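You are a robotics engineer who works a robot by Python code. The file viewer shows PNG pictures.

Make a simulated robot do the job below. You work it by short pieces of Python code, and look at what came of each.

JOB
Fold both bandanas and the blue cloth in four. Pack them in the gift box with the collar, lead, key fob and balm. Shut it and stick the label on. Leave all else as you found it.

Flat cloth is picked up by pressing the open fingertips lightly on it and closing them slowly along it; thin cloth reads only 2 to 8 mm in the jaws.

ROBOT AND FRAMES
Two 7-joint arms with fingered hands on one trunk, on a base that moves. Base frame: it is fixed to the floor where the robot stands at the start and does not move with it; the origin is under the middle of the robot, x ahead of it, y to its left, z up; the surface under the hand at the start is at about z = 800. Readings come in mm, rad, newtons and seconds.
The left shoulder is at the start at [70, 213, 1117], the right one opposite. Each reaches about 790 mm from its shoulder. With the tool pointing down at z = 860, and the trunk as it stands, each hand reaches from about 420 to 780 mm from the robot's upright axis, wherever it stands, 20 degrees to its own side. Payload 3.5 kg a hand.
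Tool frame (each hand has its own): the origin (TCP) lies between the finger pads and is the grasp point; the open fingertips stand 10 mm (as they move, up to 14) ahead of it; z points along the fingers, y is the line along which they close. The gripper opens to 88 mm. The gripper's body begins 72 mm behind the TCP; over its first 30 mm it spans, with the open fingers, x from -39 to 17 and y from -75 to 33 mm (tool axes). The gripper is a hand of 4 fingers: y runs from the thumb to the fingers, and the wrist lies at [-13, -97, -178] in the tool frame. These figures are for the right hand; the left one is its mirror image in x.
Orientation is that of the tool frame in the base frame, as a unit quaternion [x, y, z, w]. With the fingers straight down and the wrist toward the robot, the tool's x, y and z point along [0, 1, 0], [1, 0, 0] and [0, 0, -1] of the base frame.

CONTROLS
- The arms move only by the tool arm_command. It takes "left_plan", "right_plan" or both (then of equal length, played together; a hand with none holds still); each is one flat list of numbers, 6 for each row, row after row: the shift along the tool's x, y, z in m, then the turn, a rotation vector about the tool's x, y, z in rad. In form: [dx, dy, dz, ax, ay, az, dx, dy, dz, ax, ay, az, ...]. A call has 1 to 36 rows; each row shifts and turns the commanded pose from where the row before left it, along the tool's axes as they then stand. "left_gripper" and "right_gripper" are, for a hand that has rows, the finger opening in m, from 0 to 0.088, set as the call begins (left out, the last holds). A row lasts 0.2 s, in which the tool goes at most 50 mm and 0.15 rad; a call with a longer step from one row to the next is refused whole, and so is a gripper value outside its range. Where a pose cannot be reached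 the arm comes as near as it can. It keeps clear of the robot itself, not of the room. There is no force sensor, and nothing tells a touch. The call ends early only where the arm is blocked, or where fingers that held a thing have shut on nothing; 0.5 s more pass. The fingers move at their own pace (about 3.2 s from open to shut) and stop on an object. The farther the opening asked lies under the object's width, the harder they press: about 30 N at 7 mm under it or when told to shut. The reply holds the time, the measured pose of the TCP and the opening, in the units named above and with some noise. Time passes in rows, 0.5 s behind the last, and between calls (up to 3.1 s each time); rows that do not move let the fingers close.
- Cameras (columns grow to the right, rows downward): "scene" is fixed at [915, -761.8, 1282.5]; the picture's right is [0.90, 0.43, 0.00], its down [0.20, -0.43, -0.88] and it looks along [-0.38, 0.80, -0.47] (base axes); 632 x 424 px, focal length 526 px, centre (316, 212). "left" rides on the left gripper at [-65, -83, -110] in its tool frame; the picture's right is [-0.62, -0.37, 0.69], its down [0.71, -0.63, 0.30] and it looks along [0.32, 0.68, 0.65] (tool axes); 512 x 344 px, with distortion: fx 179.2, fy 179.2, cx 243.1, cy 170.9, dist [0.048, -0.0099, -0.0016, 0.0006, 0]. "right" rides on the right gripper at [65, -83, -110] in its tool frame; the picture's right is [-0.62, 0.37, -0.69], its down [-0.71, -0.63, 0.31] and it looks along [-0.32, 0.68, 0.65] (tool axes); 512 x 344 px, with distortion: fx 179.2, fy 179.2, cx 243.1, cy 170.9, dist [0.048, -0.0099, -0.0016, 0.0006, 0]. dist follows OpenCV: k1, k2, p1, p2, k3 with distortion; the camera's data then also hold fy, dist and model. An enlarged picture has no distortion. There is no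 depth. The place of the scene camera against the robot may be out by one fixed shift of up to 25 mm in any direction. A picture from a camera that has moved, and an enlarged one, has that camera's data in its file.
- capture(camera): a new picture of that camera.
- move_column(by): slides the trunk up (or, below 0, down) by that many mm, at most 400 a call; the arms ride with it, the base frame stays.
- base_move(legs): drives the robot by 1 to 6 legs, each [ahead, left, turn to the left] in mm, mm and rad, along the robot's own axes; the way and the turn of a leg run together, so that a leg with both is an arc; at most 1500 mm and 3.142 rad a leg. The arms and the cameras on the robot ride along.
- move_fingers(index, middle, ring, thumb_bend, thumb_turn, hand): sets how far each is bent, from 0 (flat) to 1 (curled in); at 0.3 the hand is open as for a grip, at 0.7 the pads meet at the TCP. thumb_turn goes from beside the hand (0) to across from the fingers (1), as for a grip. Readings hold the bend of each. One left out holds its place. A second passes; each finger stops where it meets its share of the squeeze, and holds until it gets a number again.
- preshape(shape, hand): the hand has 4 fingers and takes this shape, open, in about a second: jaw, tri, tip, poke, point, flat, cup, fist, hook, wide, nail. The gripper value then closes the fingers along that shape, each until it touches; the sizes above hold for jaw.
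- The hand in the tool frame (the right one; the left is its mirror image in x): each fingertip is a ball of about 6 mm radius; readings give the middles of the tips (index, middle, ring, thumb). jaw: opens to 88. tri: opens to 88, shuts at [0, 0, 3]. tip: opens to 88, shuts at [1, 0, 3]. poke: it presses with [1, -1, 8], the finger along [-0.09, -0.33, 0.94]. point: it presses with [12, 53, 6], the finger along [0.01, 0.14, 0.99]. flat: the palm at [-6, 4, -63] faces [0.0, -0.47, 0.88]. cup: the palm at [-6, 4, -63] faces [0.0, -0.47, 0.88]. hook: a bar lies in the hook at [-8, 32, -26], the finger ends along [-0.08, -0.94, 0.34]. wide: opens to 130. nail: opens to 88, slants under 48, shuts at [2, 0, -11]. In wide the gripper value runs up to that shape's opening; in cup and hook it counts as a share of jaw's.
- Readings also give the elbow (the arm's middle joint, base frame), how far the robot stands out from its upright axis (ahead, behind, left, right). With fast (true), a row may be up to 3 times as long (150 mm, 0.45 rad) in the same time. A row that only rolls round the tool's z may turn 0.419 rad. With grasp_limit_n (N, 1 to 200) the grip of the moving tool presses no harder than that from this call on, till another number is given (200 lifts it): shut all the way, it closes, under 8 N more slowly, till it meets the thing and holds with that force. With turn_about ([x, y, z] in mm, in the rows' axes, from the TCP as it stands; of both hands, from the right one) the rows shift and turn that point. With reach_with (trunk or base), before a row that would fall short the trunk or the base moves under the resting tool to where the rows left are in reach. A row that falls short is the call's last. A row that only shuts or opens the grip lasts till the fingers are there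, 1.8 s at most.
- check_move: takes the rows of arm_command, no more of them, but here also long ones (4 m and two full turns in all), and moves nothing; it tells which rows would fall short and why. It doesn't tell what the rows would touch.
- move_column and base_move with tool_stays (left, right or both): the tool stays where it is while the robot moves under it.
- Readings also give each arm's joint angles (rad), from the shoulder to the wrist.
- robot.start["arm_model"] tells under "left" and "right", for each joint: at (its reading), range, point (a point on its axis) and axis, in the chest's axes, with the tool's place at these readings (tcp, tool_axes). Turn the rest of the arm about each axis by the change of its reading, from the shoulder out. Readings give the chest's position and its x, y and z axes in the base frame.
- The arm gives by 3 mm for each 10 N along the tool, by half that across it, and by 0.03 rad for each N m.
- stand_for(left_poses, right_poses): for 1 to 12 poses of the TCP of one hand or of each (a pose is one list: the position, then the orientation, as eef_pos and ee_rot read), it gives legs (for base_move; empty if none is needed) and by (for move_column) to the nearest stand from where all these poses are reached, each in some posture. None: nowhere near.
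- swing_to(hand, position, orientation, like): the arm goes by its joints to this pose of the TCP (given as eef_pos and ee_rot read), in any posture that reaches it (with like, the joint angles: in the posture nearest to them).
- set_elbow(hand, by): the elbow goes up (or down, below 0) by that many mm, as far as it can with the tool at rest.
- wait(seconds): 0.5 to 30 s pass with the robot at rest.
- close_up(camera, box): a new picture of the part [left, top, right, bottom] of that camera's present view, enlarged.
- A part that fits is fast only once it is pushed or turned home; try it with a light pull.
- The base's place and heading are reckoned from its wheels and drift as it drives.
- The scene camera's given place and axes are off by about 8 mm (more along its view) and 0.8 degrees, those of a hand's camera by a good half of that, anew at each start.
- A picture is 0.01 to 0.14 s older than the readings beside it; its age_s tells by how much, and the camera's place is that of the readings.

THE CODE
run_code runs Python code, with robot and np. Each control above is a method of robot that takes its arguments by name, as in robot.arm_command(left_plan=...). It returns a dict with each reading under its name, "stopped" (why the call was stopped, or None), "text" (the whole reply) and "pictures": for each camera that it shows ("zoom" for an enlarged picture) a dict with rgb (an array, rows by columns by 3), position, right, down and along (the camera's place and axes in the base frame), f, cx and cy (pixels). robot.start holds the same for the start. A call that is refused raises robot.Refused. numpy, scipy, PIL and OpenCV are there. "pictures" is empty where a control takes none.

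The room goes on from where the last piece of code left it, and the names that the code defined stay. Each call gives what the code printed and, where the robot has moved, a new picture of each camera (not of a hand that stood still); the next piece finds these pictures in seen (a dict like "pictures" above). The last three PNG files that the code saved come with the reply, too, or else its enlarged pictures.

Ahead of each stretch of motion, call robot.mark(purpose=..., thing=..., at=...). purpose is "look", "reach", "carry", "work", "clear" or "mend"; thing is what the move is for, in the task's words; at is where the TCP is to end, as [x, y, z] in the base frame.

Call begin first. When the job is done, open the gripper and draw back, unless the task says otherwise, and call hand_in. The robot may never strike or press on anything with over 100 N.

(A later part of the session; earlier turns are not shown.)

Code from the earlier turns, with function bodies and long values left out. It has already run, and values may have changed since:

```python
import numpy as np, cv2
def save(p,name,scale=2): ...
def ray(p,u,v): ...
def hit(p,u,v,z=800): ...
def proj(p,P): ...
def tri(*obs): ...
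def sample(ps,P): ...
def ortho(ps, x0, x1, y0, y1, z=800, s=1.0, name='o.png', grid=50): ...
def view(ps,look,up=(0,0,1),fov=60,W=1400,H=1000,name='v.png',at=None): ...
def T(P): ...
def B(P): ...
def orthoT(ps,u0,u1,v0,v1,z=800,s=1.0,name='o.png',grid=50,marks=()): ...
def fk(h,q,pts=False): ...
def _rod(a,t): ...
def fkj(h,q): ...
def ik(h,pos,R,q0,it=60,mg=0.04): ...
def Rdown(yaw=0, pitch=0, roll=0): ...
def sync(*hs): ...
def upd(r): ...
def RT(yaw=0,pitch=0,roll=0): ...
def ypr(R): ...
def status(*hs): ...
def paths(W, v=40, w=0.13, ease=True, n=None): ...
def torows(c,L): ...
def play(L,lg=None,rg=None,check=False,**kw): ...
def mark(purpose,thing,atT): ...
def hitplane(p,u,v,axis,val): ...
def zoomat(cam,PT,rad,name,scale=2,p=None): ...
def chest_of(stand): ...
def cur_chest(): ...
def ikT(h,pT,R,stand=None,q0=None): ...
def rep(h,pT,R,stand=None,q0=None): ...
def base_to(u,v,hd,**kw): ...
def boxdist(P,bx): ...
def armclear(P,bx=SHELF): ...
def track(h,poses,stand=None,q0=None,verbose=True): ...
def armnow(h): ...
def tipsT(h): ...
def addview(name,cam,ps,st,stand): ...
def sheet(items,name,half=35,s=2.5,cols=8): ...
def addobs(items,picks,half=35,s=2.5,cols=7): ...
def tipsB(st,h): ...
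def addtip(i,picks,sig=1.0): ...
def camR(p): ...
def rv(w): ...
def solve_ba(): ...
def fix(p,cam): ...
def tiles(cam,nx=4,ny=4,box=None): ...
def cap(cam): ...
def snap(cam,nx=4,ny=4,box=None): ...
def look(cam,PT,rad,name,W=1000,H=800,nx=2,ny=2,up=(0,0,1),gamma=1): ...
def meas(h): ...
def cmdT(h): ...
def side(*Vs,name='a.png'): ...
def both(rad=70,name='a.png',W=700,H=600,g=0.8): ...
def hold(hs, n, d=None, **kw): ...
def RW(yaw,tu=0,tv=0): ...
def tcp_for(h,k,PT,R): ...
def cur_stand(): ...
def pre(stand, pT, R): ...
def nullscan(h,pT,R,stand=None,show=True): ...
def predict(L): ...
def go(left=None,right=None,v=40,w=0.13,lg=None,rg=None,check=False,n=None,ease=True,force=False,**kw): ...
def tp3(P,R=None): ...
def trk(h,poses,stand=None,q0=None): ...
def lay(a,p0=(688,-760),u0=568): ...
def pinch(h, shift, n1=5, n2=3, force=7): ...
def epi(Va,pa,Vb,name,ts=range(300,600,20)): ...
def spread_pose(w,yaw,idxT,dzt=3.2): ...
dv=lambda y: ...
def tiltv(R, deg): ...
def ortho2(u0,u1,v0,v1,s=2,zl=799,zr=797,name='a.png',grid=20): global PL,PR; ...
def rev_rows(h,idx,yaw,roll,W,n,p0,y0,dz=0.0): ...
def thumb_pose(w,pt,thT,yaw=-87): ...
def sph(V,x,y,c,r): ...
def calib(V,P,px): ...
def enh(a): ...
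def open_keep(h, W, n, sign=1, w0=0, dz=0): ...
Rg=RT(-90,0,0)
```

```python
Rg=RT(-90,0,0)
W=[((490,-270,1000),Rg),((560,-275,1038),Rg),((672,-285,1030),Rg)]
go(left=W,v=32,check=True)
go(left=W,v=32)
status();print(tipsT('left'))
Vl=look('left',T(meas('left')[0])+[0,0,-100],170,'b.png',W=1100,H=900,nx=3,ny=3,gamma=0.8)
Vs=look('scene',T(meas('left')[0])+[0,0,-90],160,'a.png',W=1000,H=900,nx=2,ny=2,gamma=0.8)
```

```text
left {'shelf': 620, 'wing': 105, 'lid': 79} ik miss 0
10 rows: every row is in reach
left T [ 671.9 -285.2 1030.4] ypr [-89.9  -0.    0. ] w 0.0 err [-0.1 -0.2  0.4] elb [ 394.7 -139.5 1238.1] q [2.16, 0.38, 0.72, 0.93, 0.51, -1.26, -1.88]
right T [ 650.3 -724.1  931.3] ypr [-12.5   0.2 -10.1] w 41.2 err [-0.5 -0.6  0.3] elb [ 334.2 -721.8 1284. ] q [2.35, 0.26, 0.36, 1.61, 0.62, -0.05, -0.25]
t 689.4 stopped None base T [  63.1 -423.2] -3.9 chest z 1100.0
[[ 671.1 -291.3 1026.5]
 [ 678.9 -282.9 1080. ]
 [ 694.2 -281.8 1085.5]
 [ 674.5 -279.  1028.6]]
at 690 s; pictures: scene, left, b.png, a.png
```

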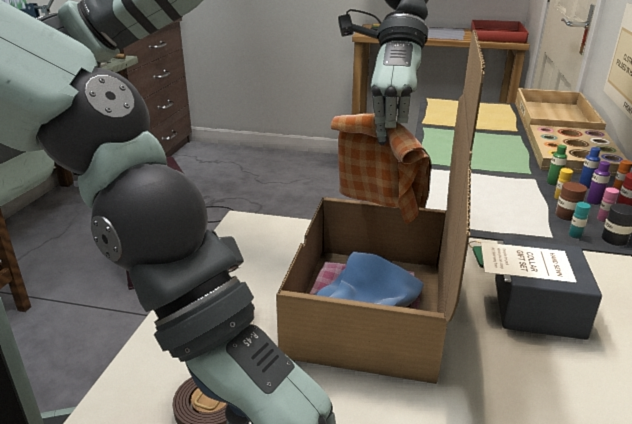

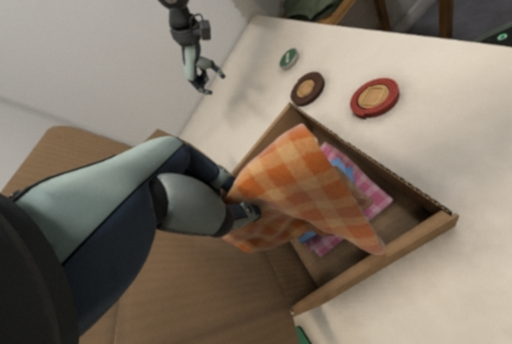

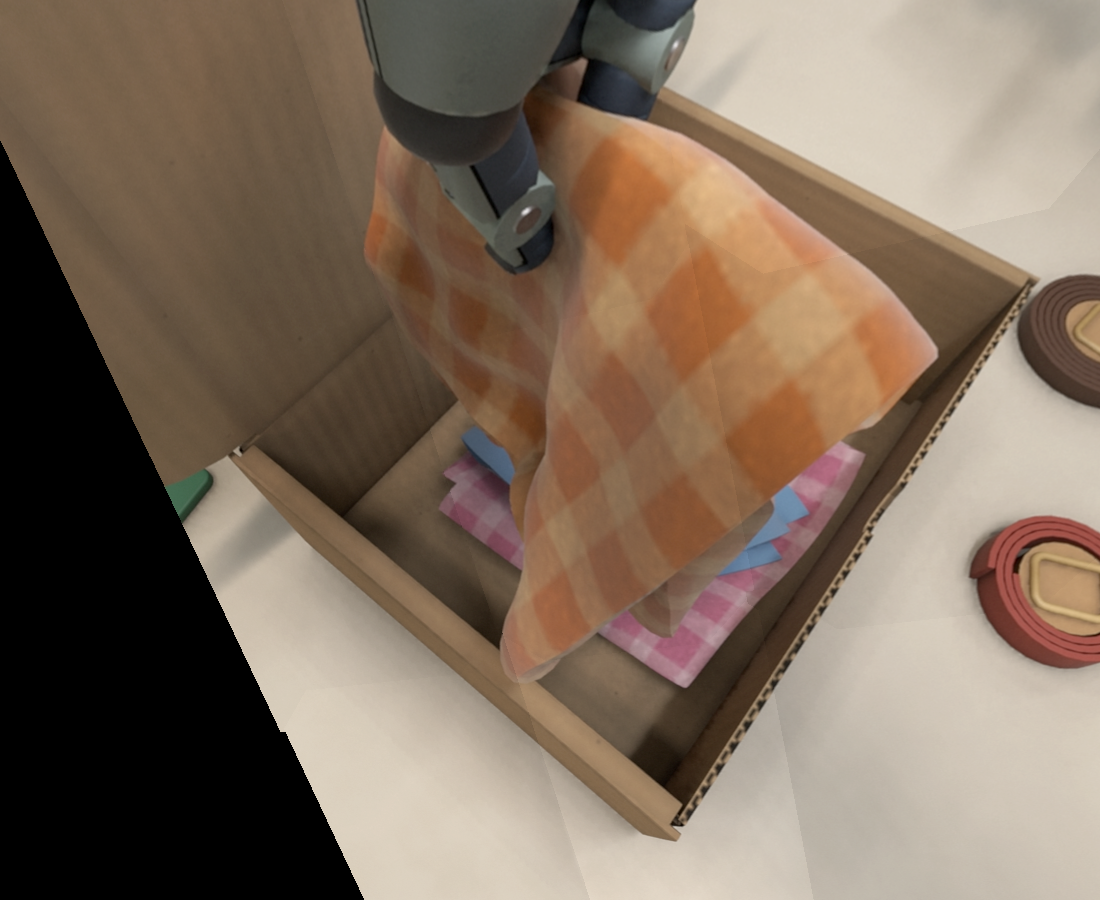

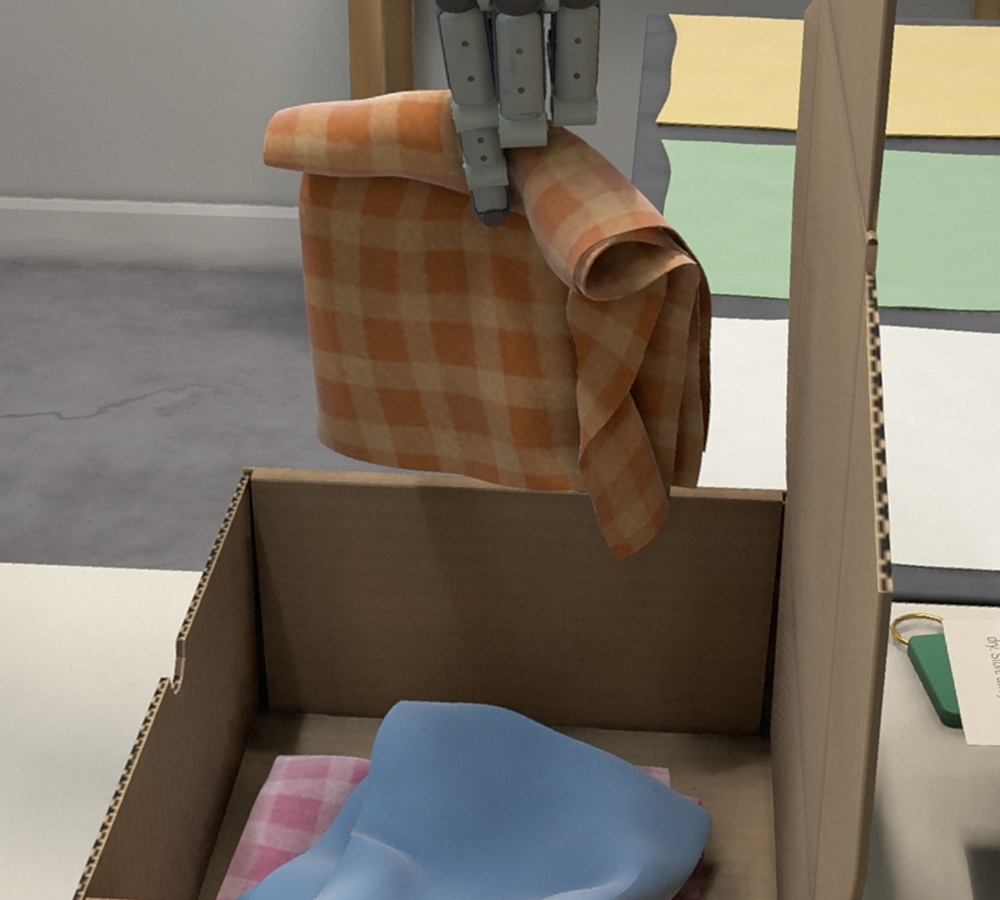

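```python
for a,b in [((320,440),(520,682)),((320,440),(665,636)),((622,558),(517,520)),((703,450),(368,262)),((265,160),(936,352)),((247,470),(680,828)),((783,493),(237,452))]:
    X,res=tri((Vs,*a),(Vl,*b));print(a,b,T(X).round(),res)
for b in [(520,682),(665,636)]:
    o,d=ray(Vl,*b)
    for z in (990,970,950,930,910):
        P=o+d*(z-o[2])/d[2];print(b,T(P).round(),proj(Vs,P[None]).round())
```

```text
(320, 440) (520, 682) [ 620. -231.  918.] [16.0, 16.0]
(320, 440) (665, 636) [ 611. -261.  930.] [0.9, 0.9]
(622, 558) (517, 520) [ 694. -271.  889.] [17.6, 17.6]
(703, 450) (368, 262) [ 743. -293.  952.] [7.6, 7.6]
(265, 160) (936, 352) [ 602. -294. 1039.] [0.1, 0.1]
(247, 470) (680, 828) [ 577. -227.  900.] [0.1, 0.1]
(783, 493) (237, 452) [ 766. -227.  899.] [1.0, 1.0]
(520, 682) [ 627. -220.  990.] [[383. 228.]]
(520, 682) [ 630. -222.  970.] [[391. 286.]]
(520, 682) [ 632. -224.  950.] [[399. 342.]]
(520, 682) [ 635. -226.  930.] [[407. 398.]]
(520, 682) [ 637. -228.  910.] [[415. 452.]]
(665, 636) [ 611. -245.  990.] [[324. 253.]]
(665, 636) [ 611. -250.  970.] [[325. 316.]]
(665, 636) [ 611. -255.  950.] [[325. 378.]]
(665, 636) [ 611. -261.  930.] [[326. 439.]]
(665, 636) [ 612. -266.  910.] [[326. 499.]]
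at 690 s; pictures: none, as the robot has not moved
```

```python
R0=RT(-90,0,0)
W=[((673,-304,1005),R0),((673,-304,978),R0),((673,-283,957),R0),((673,-288,944),R0),((673,-325,915),R0),((673,-365,868),R0),((673,-385,840),R0),((673,-391,829),R0)]
go(left=W,v=[18,16,12,10,18,20,16,8],check=True)
go(left=W,v=[18,16,12,10,18,20,16,8])
status();print(tipsT('left'))
Vl=look('left',T(meas('left')[0])+[0,25,-5],130,'b.png',W=1100,H=850,nx=3,ny=3,gamma=0.7)
Vs=look('scene',(674,-340,850),140,'a.png',W=1000,H=800,nx=2,ny=2,gamma=0.8)
```

```text
left {'shelf': 595, 'wing': 78, 'lid': 78} ik miss 0
18 rows: every row is in reach
left T [ 673.5 -388.8  828.9] ypr [-89.8   0.1   0.1] w 0.0 err [ 0.5  2.2 -0.1] elb [ 437.4 -181.9 1126.6] q [1.72, 0.25, 0.89, 0.92, 0.41, -0.84, -1.88]
right T [ 650.5 -724.5  930.8] ypr [-12.5   0.2 -10.1] w 41.2 err [-0.3 -1.  -0.2] elb [ 334.2 -721.8 1284. ] q [2.35, 0.26, 0.36, 1.61, 0.62, -0.05, -0.25]
t 694.3 stopped None base T [  63.1 -423.2] -3.9 chest z 1100.7
[[ 672.7 -394.9  825.1]
 [ 680.5 -386.4  878.6]
 [ 695.8 -385.3  884.1]
 [ 676.2 -382.6  827.1]]
at 694 s; pictures: scene, left, b.png, a.png
```

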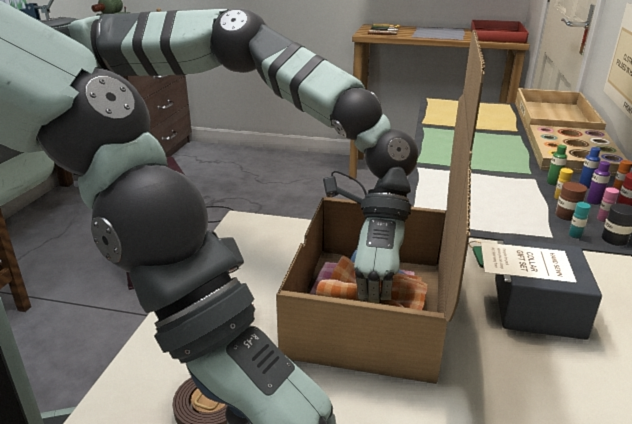

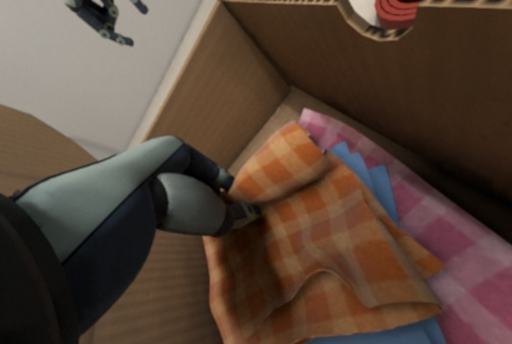

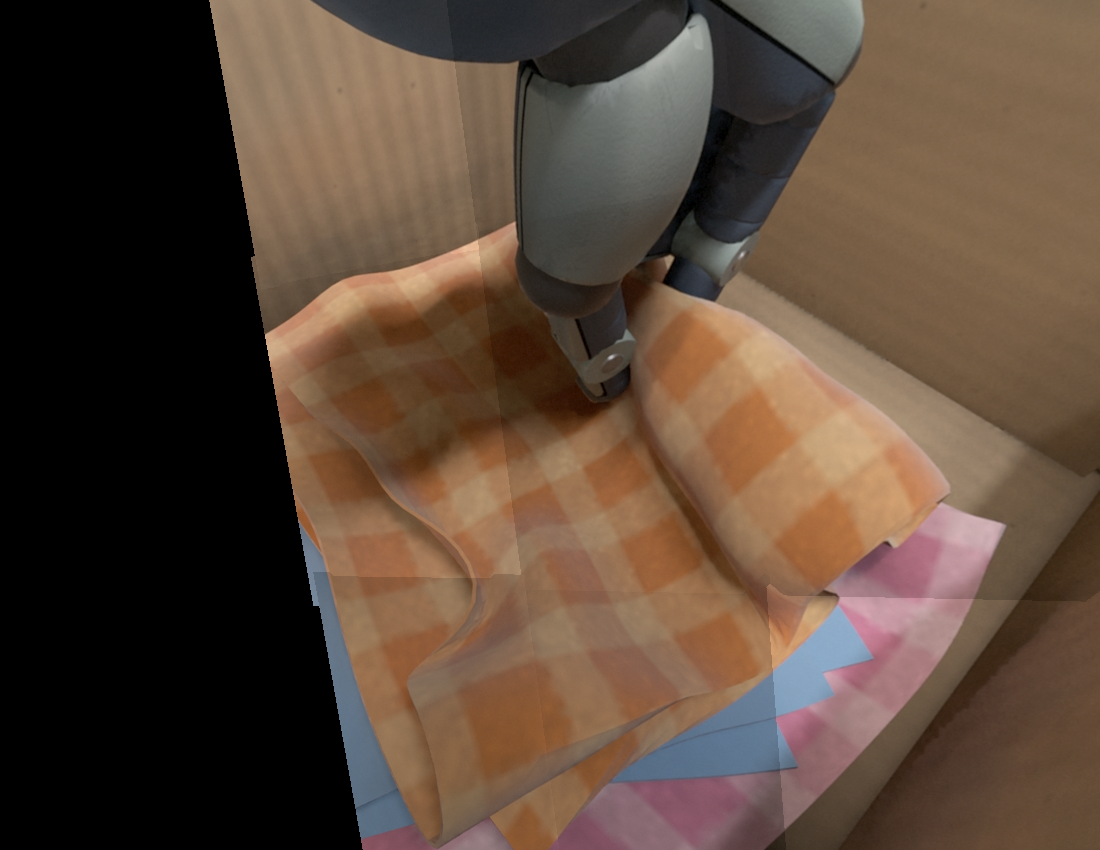

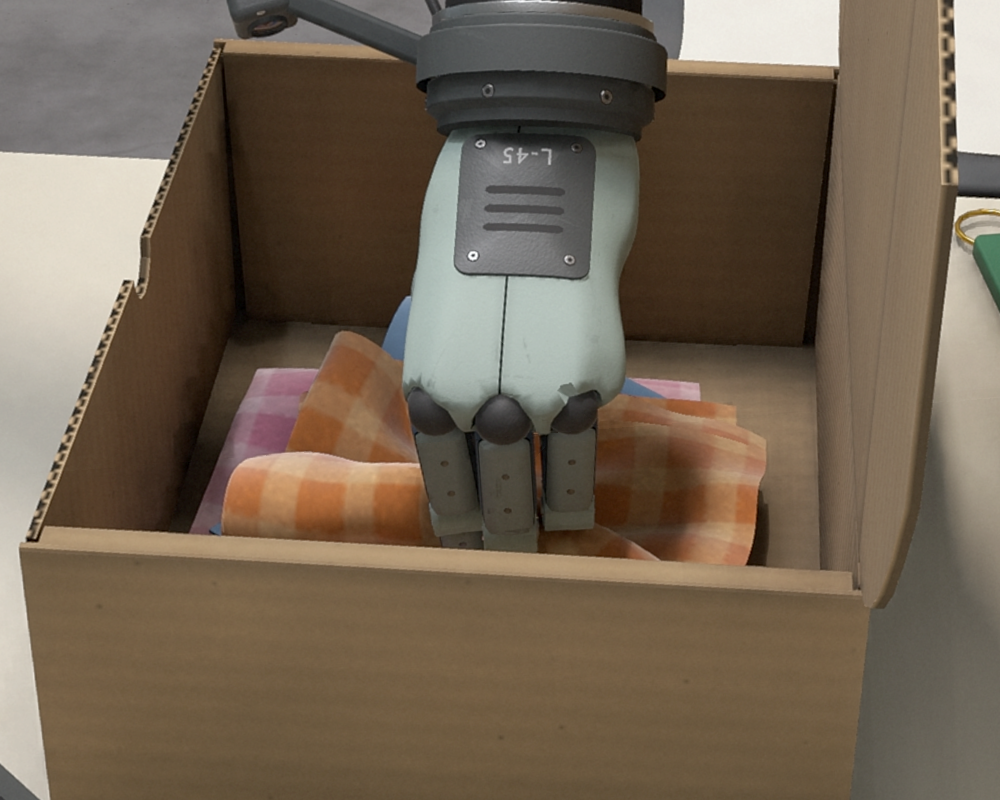

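```python
mark('clear','orange bandana',(660,-350,950))
rows=open_keep('left',50,9,sign=-1,dz=0)
p=T(rows[-1][0]);print(p)
R1=rows[-1][1]
rows+=[(B(p+[0,-1,8]),R1),(B(p+[0,0,26]),R1),(B(p+[-1,8,55]),R1),(B(p+[-4,28,88]),R1),(B(p+[-9,52,112]),R1),(B(p+[-14,68,122]),R1)]
play({'left':rows},lg=56,grasp_limit_n=15)
status();print(tipsT('left'))
PL=snap('left',3,3)
orthoT(PL,560,790,-500,-220,z=825,s=3.5,name='b.png',grid=20)
Vs=look('scene',(674,-340,830),140,'a.png',W=1000,H=800,nx=2,ny=2,gamma=0.8)
Vl=look('left',(670,-360,825),115,'c.png',W=1100,H=900,nx=3,ny=3,gamma=0.65)
```

```text
[ 673.  -415.8  829. ]
left T [ 658.7 -346.3  951.3] ypr [-89.9   0.1   0.1] w 56.0 err [-0.3  1.5  0.3] elb [ 410.1 -138.7 1204.9] q [2.01, 0.4, 0.91, 1.11, 0.57, -0.95, -1.89]
right T [ 650.4 -724.1  930.9] ypr [-12.5   0.2 -10.1] w 41.2 err [-0.4 -0.6 -0.1] elb [ 334.2 -721.8 1284. ] q [2.35, 0.26, 0.36, 1.6, 0.62, -0.05, -0.25]
t 697.8 stopped None base T [  63.1 -423.2] -3.9 chest z 1100.8
[[ 658.6 -380.8  948.9]
 [ 666.1 -343.5  990.1]
 [ 680.1 -339.7  998.3]
 [ 658.7 -312.2  948.9]]
at 698 s; pictures: scene, left, b.png, a.png, c.png
```

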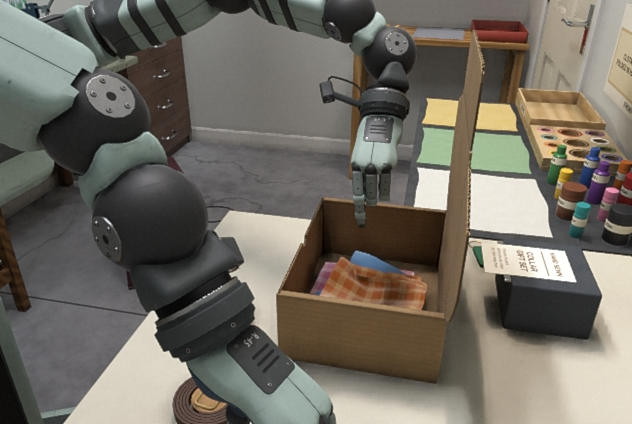

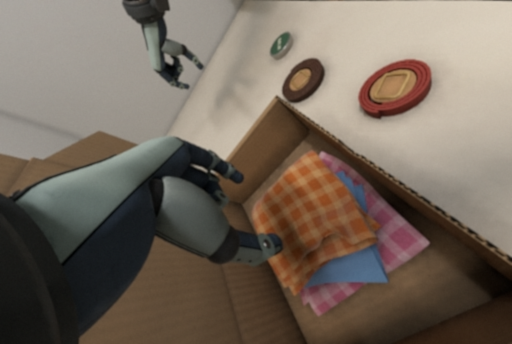

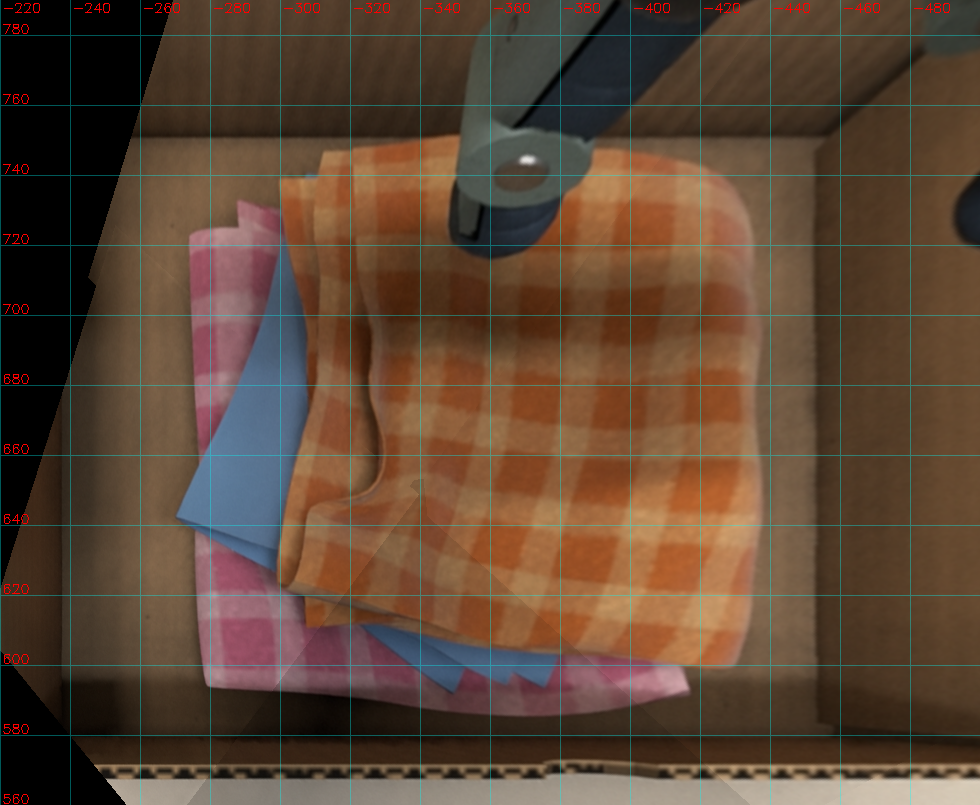

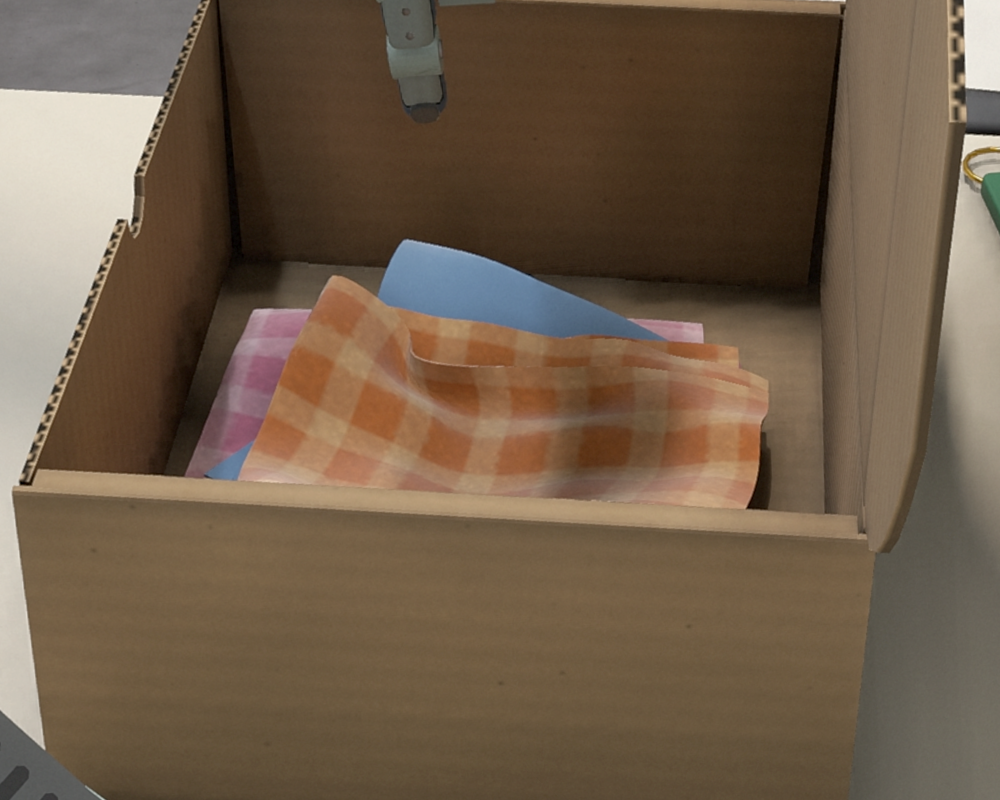

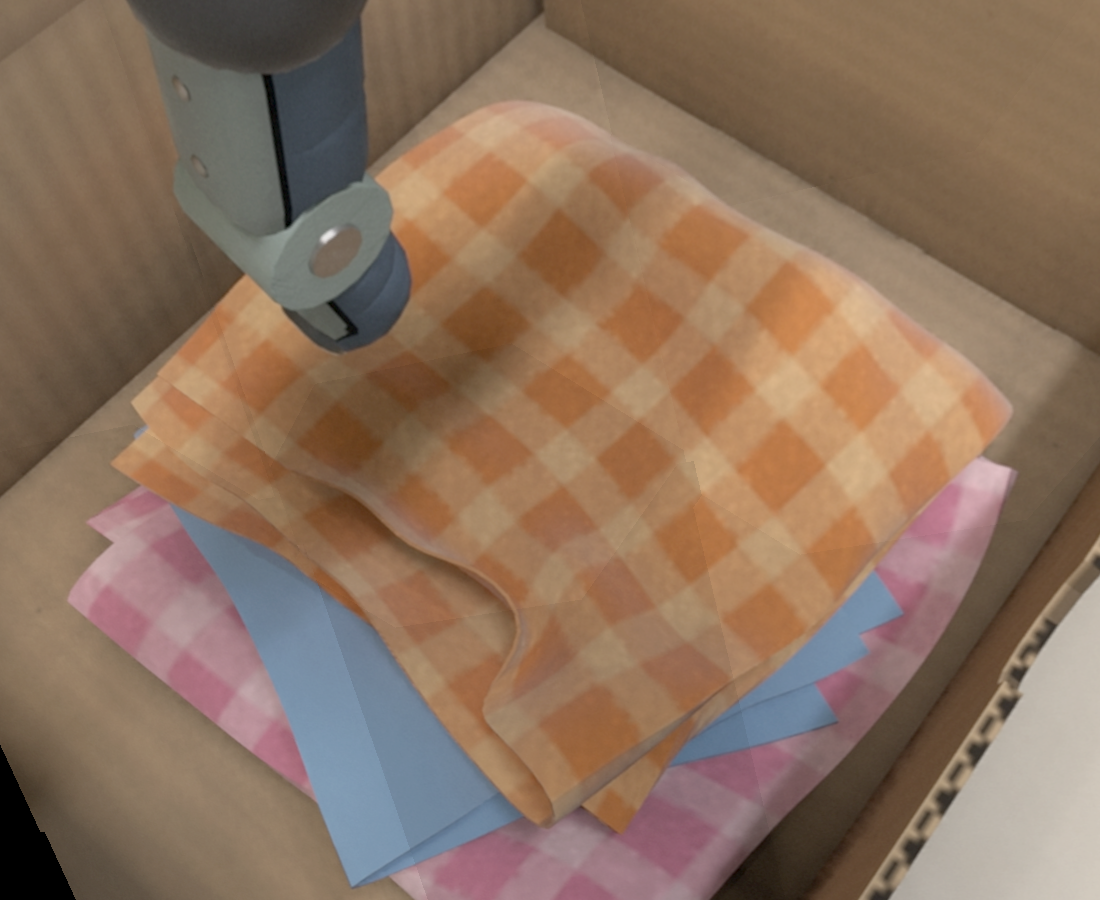

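```python
PL=snap('left',3,3)
orthoT(PL,420,580,-760,-360,z=817,s=3.2,name='a.png',grid=20)
Vl=look('left',(495,-560,805),190,'b.png',W=1300,H=900,nx=3,ny=3,gamma=0.8)
print(robot.start['text'][:1500])
```

```text
t: 0.0
left_eef_pos: [554.9, 67.7, 1020.5]
left_ee_rot: [0.708, 0.706, -0.004, -0.004]
left_gripper_width: 87.6
left_shape: jaw
left_bend: [0.3, 0.3, 0.3, 0.3, 0.97]
left_fingertips: [[-5.2, 49.3, 2.5], [9.4, 50.5, 3.1], [22.9, 50.1, -0.5], [0.3, -50.3, 0.6]]
left_joint angles: [2.524, 0.101, 0.689, 1.737, 0.691, -0.188, 0.005]
left_elbow: [259.0, 224.0, 1344.0]
right_eef_pos: [470.8, -305.6, 1001.9]
right_ee_rot: [0.707, 0.707, 0.001, -0.001]
right_gripper_width: 87.6
right_shape: jaw
right_bend: [0.3, 0.3, 0.3, 0.3, 0.97]
right_fingertips: [[5.0, 49.6, 1.7], [-9.2, 49.7, 3.1], [-23.1, 50.5, 0.1], [-0.2, -50.3, 1.2]]
right_joint angles: [2.628, 1.107, 0.777, 2.131, 1.114, 0.063, -0.632]
right_elbow: [161.8, -468.0, 1236.9]
trunk travel left (down, up): [-680.0, 160.0]
robot x, y, heading: [1.3, -0.6, 0.002]
stands out: [620.0, 260.0, 290.0, 550.0]
chest position: [3.1, -1.2, 1116.5]
chest axes: [[1.0, 0.0, -0.0028], [0.0, 1.0, 0.0013], [0.0028, -0.0013, 1.0]]
at 698 s; pictures: a.png, b.png
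```

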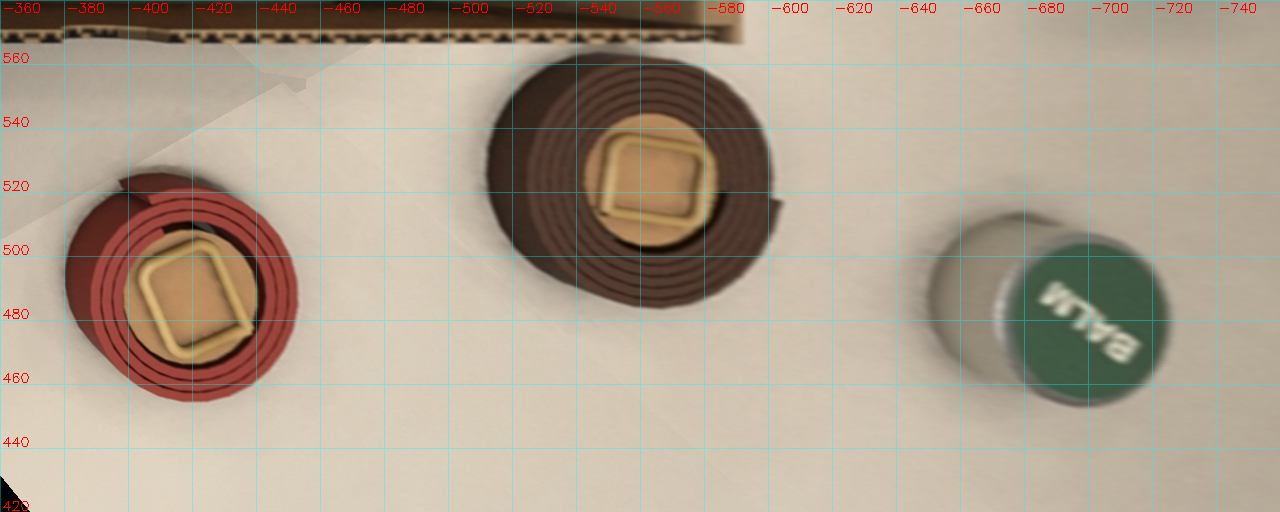

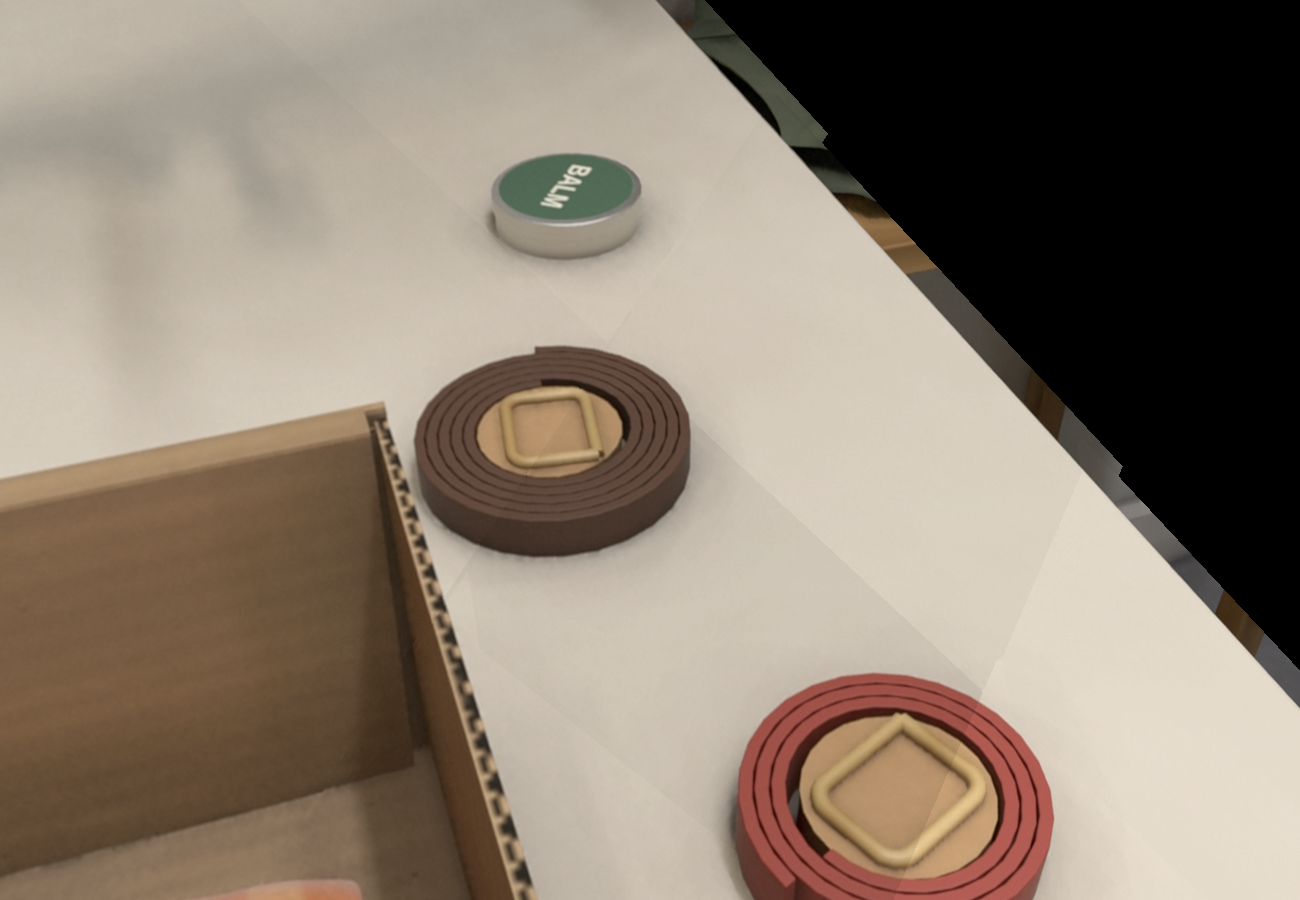

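```python
mark('reach','collar and lead',(487,-419,852))
upd(robot.preshape(shape='tri',hand='left'));upd(robot.preshape(shape='tri',hand='right'));sync()
status()
Lw=[((560,-385,945),RT(-90)),((487,-419,852),RT(-90))]
Rw=[((580,-635,905),RT(10,0,-4)),((521,-565,852),RT(30))]
go(left=Lw,right=Rw,v=36,check=True)
```

```text
left T [ 659.2 -346.4  950.8] ypr [-89.9   0.    0.1] w 84.0 err [0. 0. 0.] elb [ 411.1 -139.2 1205.1] q [2.01, 0.4, 0.91, 1.11, 0.57, -0.95, -1.89]
right T [ 650.4 -724.3  930.9] ypr [-12.5   0.2 -10.1] w 85.2 err [0. 0. 0.] elb [ 334.2 -721.8 1284. ] q [2.35, 0.26, 0.36, 1.61, 0.62, -0.05, -0.25]
t 699.6 stopped None base T [  63.1 -423.2] -3.9 chest z 1100.8
left {'shelf': 497, 'wing': 109, 'lid': 109} ik miss 0
right {'shelf': 140, 'wing': 215, 'lid': 279} ik miss 0
8 rows: every row is in reach
at 700 s; pictures: scene, right, left
```

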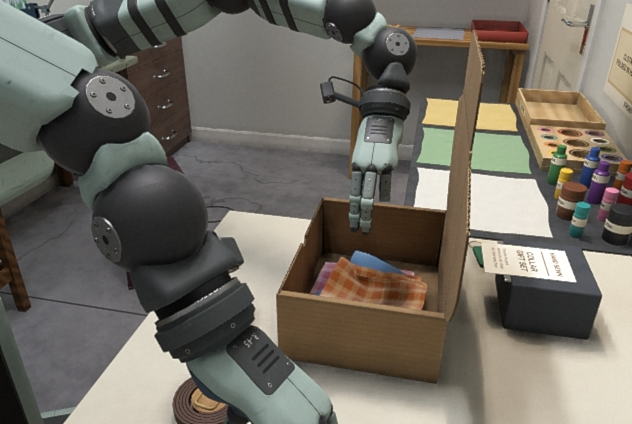

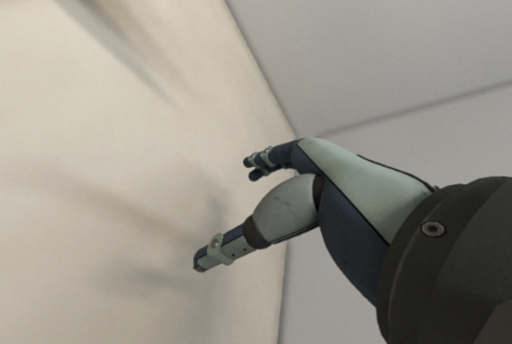

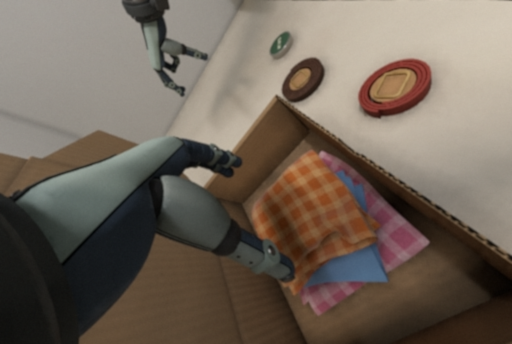

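```python
Lw=[((545,-390,940),RT(-90)),((487,-419,852),RT(-90))]
go(left=Lw,right=Rw,v=36,lg=88,rg=88)
status();print(tipsT('left'));print(tipsT('right'))
PL=snap('left',3,3);PR=snap('right',3,3)
orthoT(PL,430,550,-480,-360,z=816,s=5,name='a.png',grid=10)
orthoT(PR,460,580,-625,-505,z=812,s=5,name='b.png',grid=10)
both(80,'c.png')
```

```text
left T [ 486.3 -418.5  852.5] ypr [-89.9   0.1   0.1] w 84.0 err [-0.7  0.5  0.5] elb [ 401.   -89.5 1177.1] q [1.93, 0.58, 1.01, 1.97, 0.48, -0.21, -1.63]
right T [ 521.2 -564.9  851.9] ypr [29.9 -0.1 -0. ] w 88.0 err [ 0.2  0.1 -0.1] elb [ 330.4 -755.7 1270. ] q [2.32, 0.39, 0.42, 2.14, 0.17, 0.27, -0.72]
t 702.1 stopped None base T [  63.1 -423.2] -3.9 chest z 1100.9
[[ 479.9 -467.6  851. ]
 [ 493.5 -468.6  849.8]
 [ 507.7 -412.   899.5]
 [ 486.1 -368.6  851.4]]
[[ 560.2 -533.1  849.7]
 [ 568.7 -546.1  849.1]
 [ 527.1 -585.3  897.9]
 [ 476.4 -589.6  851. ]]
at 702 s; pictures: scene, right, left, a.png, b.png, c.png
```

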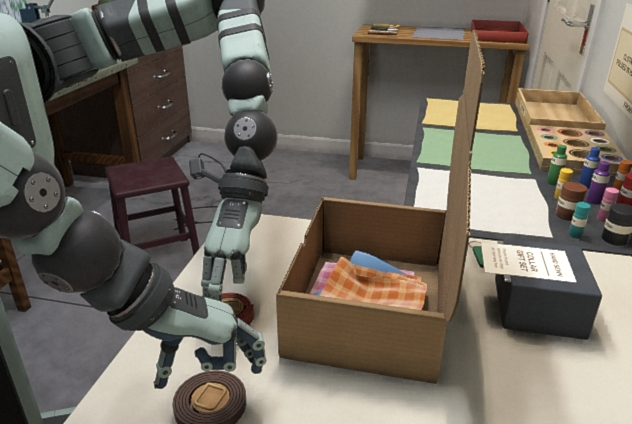

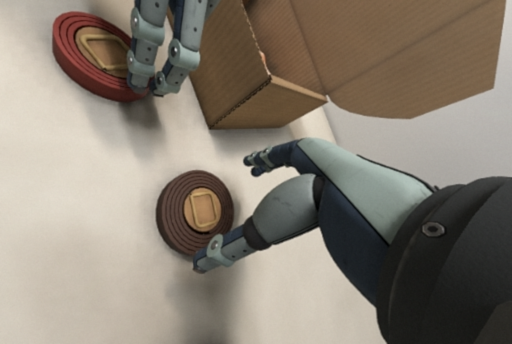

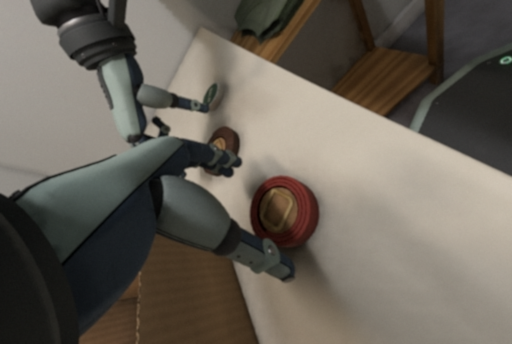

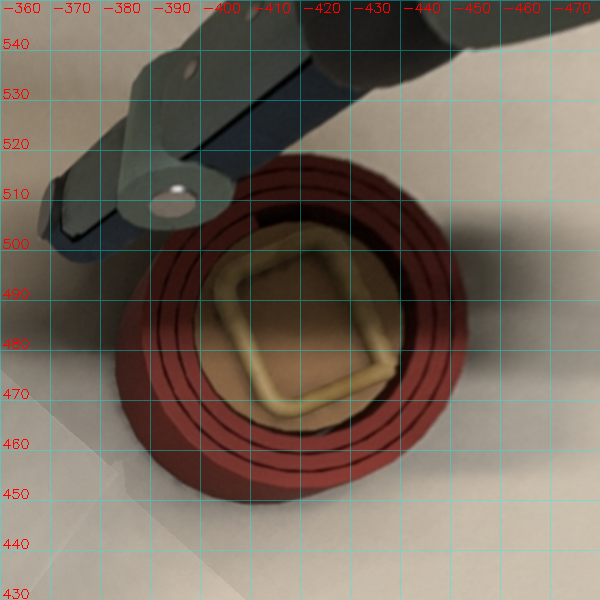

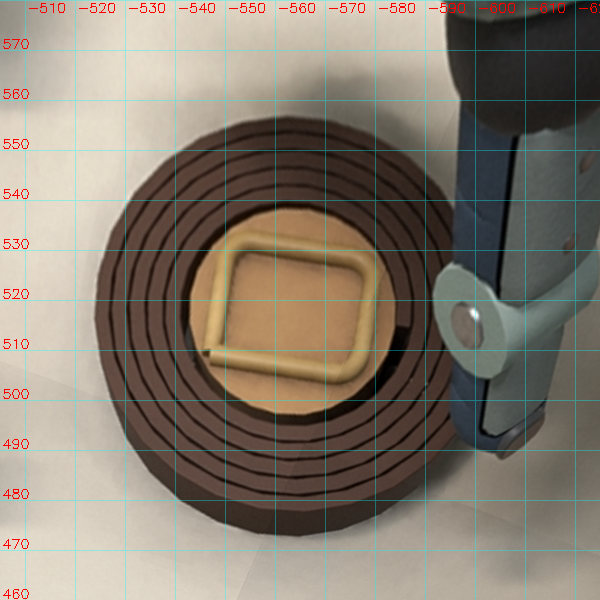

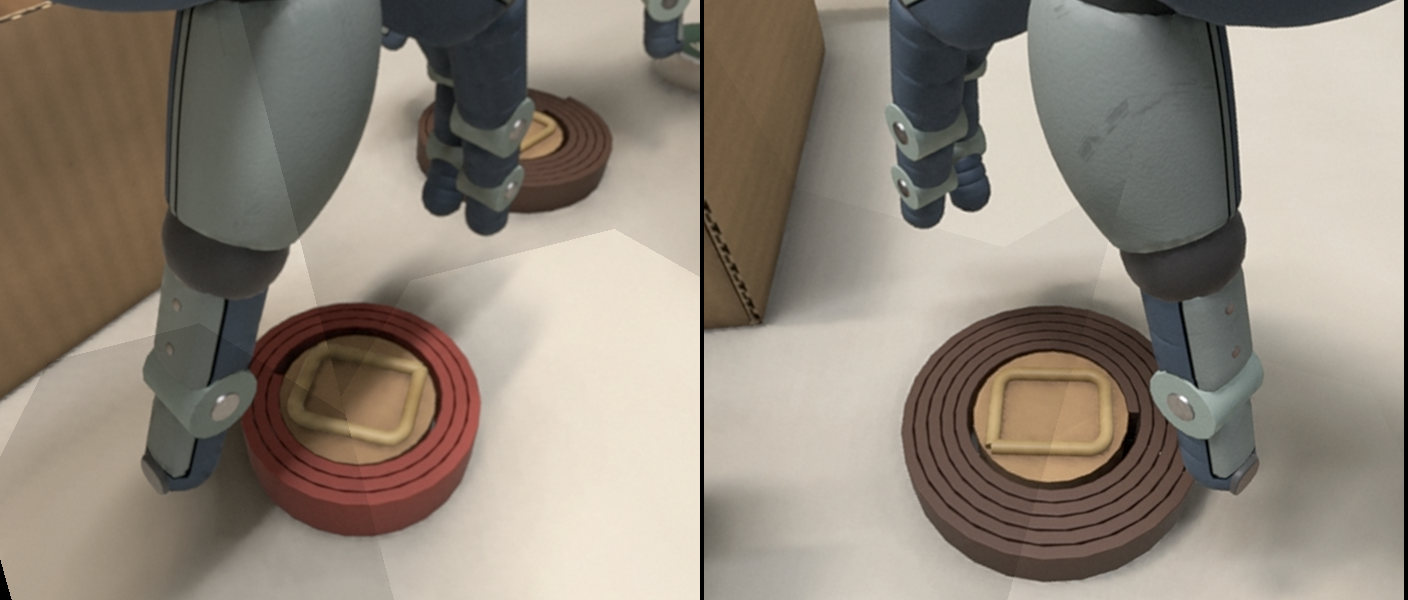

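```python
mark('reach','collar and lead',(486,-421,810.5))
go(left=[((486.3,-421.3,830),RT(-90)),((486.3,-421.5,810.5),RT(-90))],right=[((518.2,-563.3,830),RT(30)),((518.2,-563.3,808.5),RT(30))],v=[16,11],lg=82)
status()
both(80,'c.png')
```

```text
left T [ 486.2 -421.2  811.1] ypr [-89.9  -0.4  -0.1] w 81.6 err [-0.1  0.3  0.6] elb [ 411.3  -99.2 1151. ] q [1.83, 0.55, 0.99, 1.92, 0.44, -0.15, -1.68]
right T [ 517.9 -564.   808.1] ypr [29.8 -0.1 -0. ] w 88.0 err [-0.3 -0.7 -0.4] elb [ 352.7 -753.5 1237. ] q [2.18, 0.38, 0.41, 2.1, 0.11, 0.36, -0.77]
t 703.4 stopped None base T [  63.1 -423.2] -3.9 chest z 1099.2
at 703 s; pictures: scene, right, left, c.png
```

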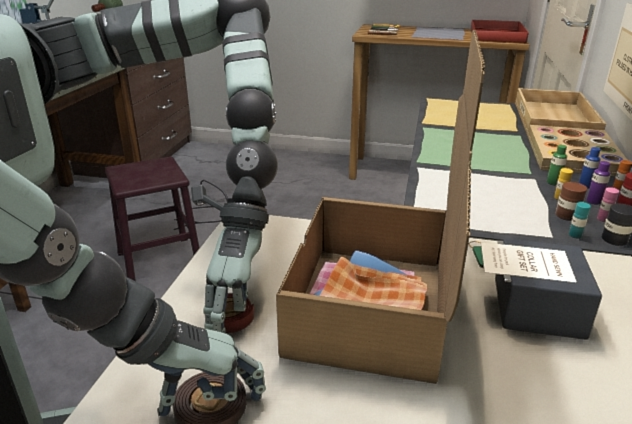

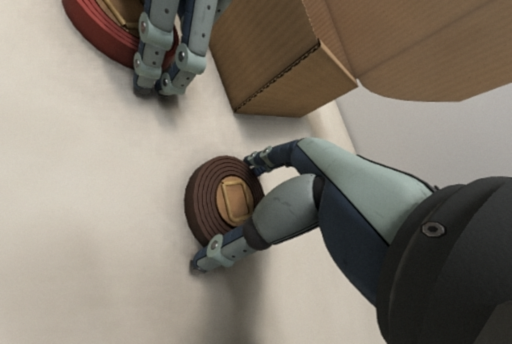

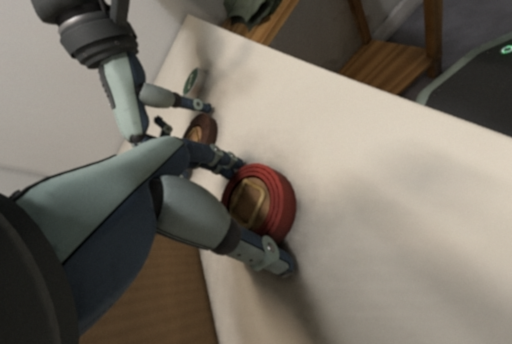

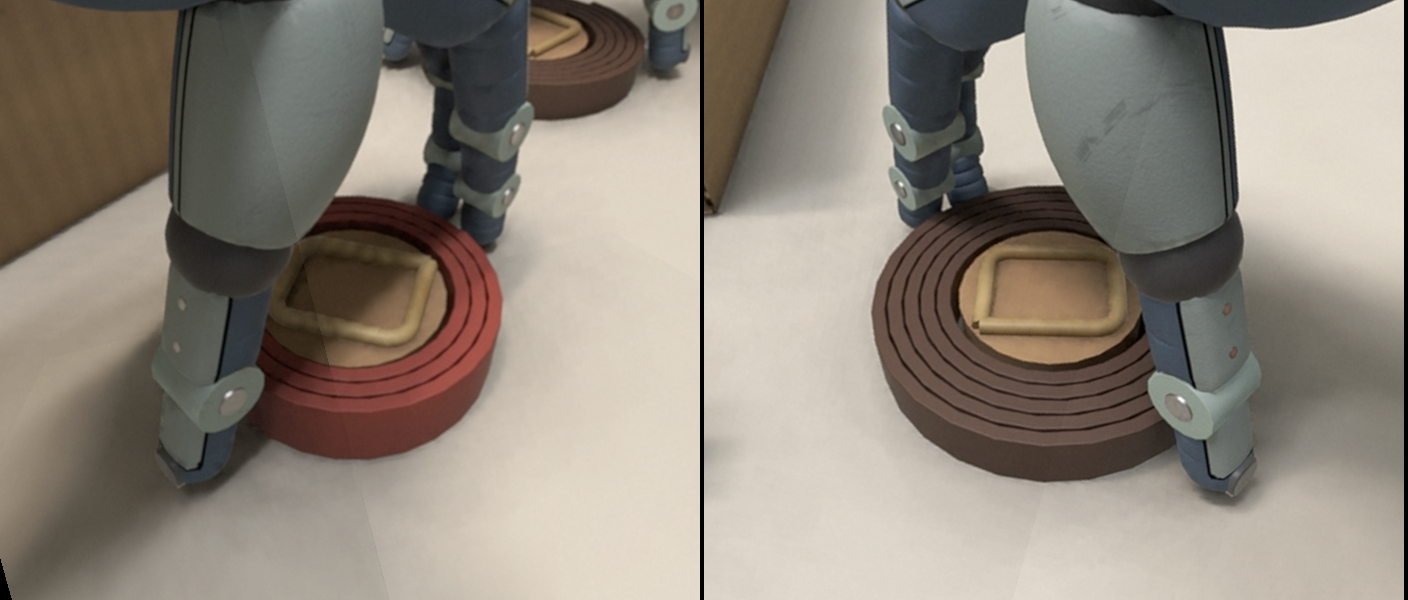

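```python
mark('carry','collar and lead',(634,-310,845))
hold(['left','right'],4,lg=52,rg=64,grasp_limit_n=14)
status()
go(left=[((486,-421,822),RT(-90)),((487,-418,850),RT(-90))],right=[((518,-563,820),RT(30)),((517,-565,848),RT(30))],v=[8,18])
status()
both(80,'c.png')
```

```text
left T [ 486.2 -421.2  811.2] ypr [-89.9  -0.4  -0.1] w 59.2 err [-0.1  0.3  0.7] elb [ 411.6  -98.1 1151.2] q [1.83, 0.55, 0.99, 1.92, 0.44, -0.15, -1.68]
right T [ 517.9 -564.   808.4] ypr [29.8 -0.   0. ] w 74.4 err [-0.3 -0.7 -0.1] elb [ 352.5 -753.4 1238. ] q [2.18, 0.38, 0.41, 2.1, 0.11, 0.36, -0.77]
t 705.5 stopped None base T [  63.1 -423.2] -3.9 chest z 1099.2
left T [ 487.  -417.8  850.1] ypr [-89.9  -0.4  -0.1] w 59.2 err [-0.   0.2  0.1] elb [ 401.9  -90.7 1176. ] q [1.93, 0.58, 1.01, 1.96, 0.48, -0.22, -1.63]
right T [ 517.1 -565.   848.1] ypr [30.  -0.1 -0. ] w 74.4 err [0.1 0.  0.1] elb [ 330.7 -758.7 1265.9] q [2.31, 0.4, 0.43, 2.15, 0.18, 0.29, -0.73]
t 707.1 stopped None base T [  63.1 -423.2] -3.9 chest z 1099.5
at 707 s; pictures: scene, right, left, c.png
```

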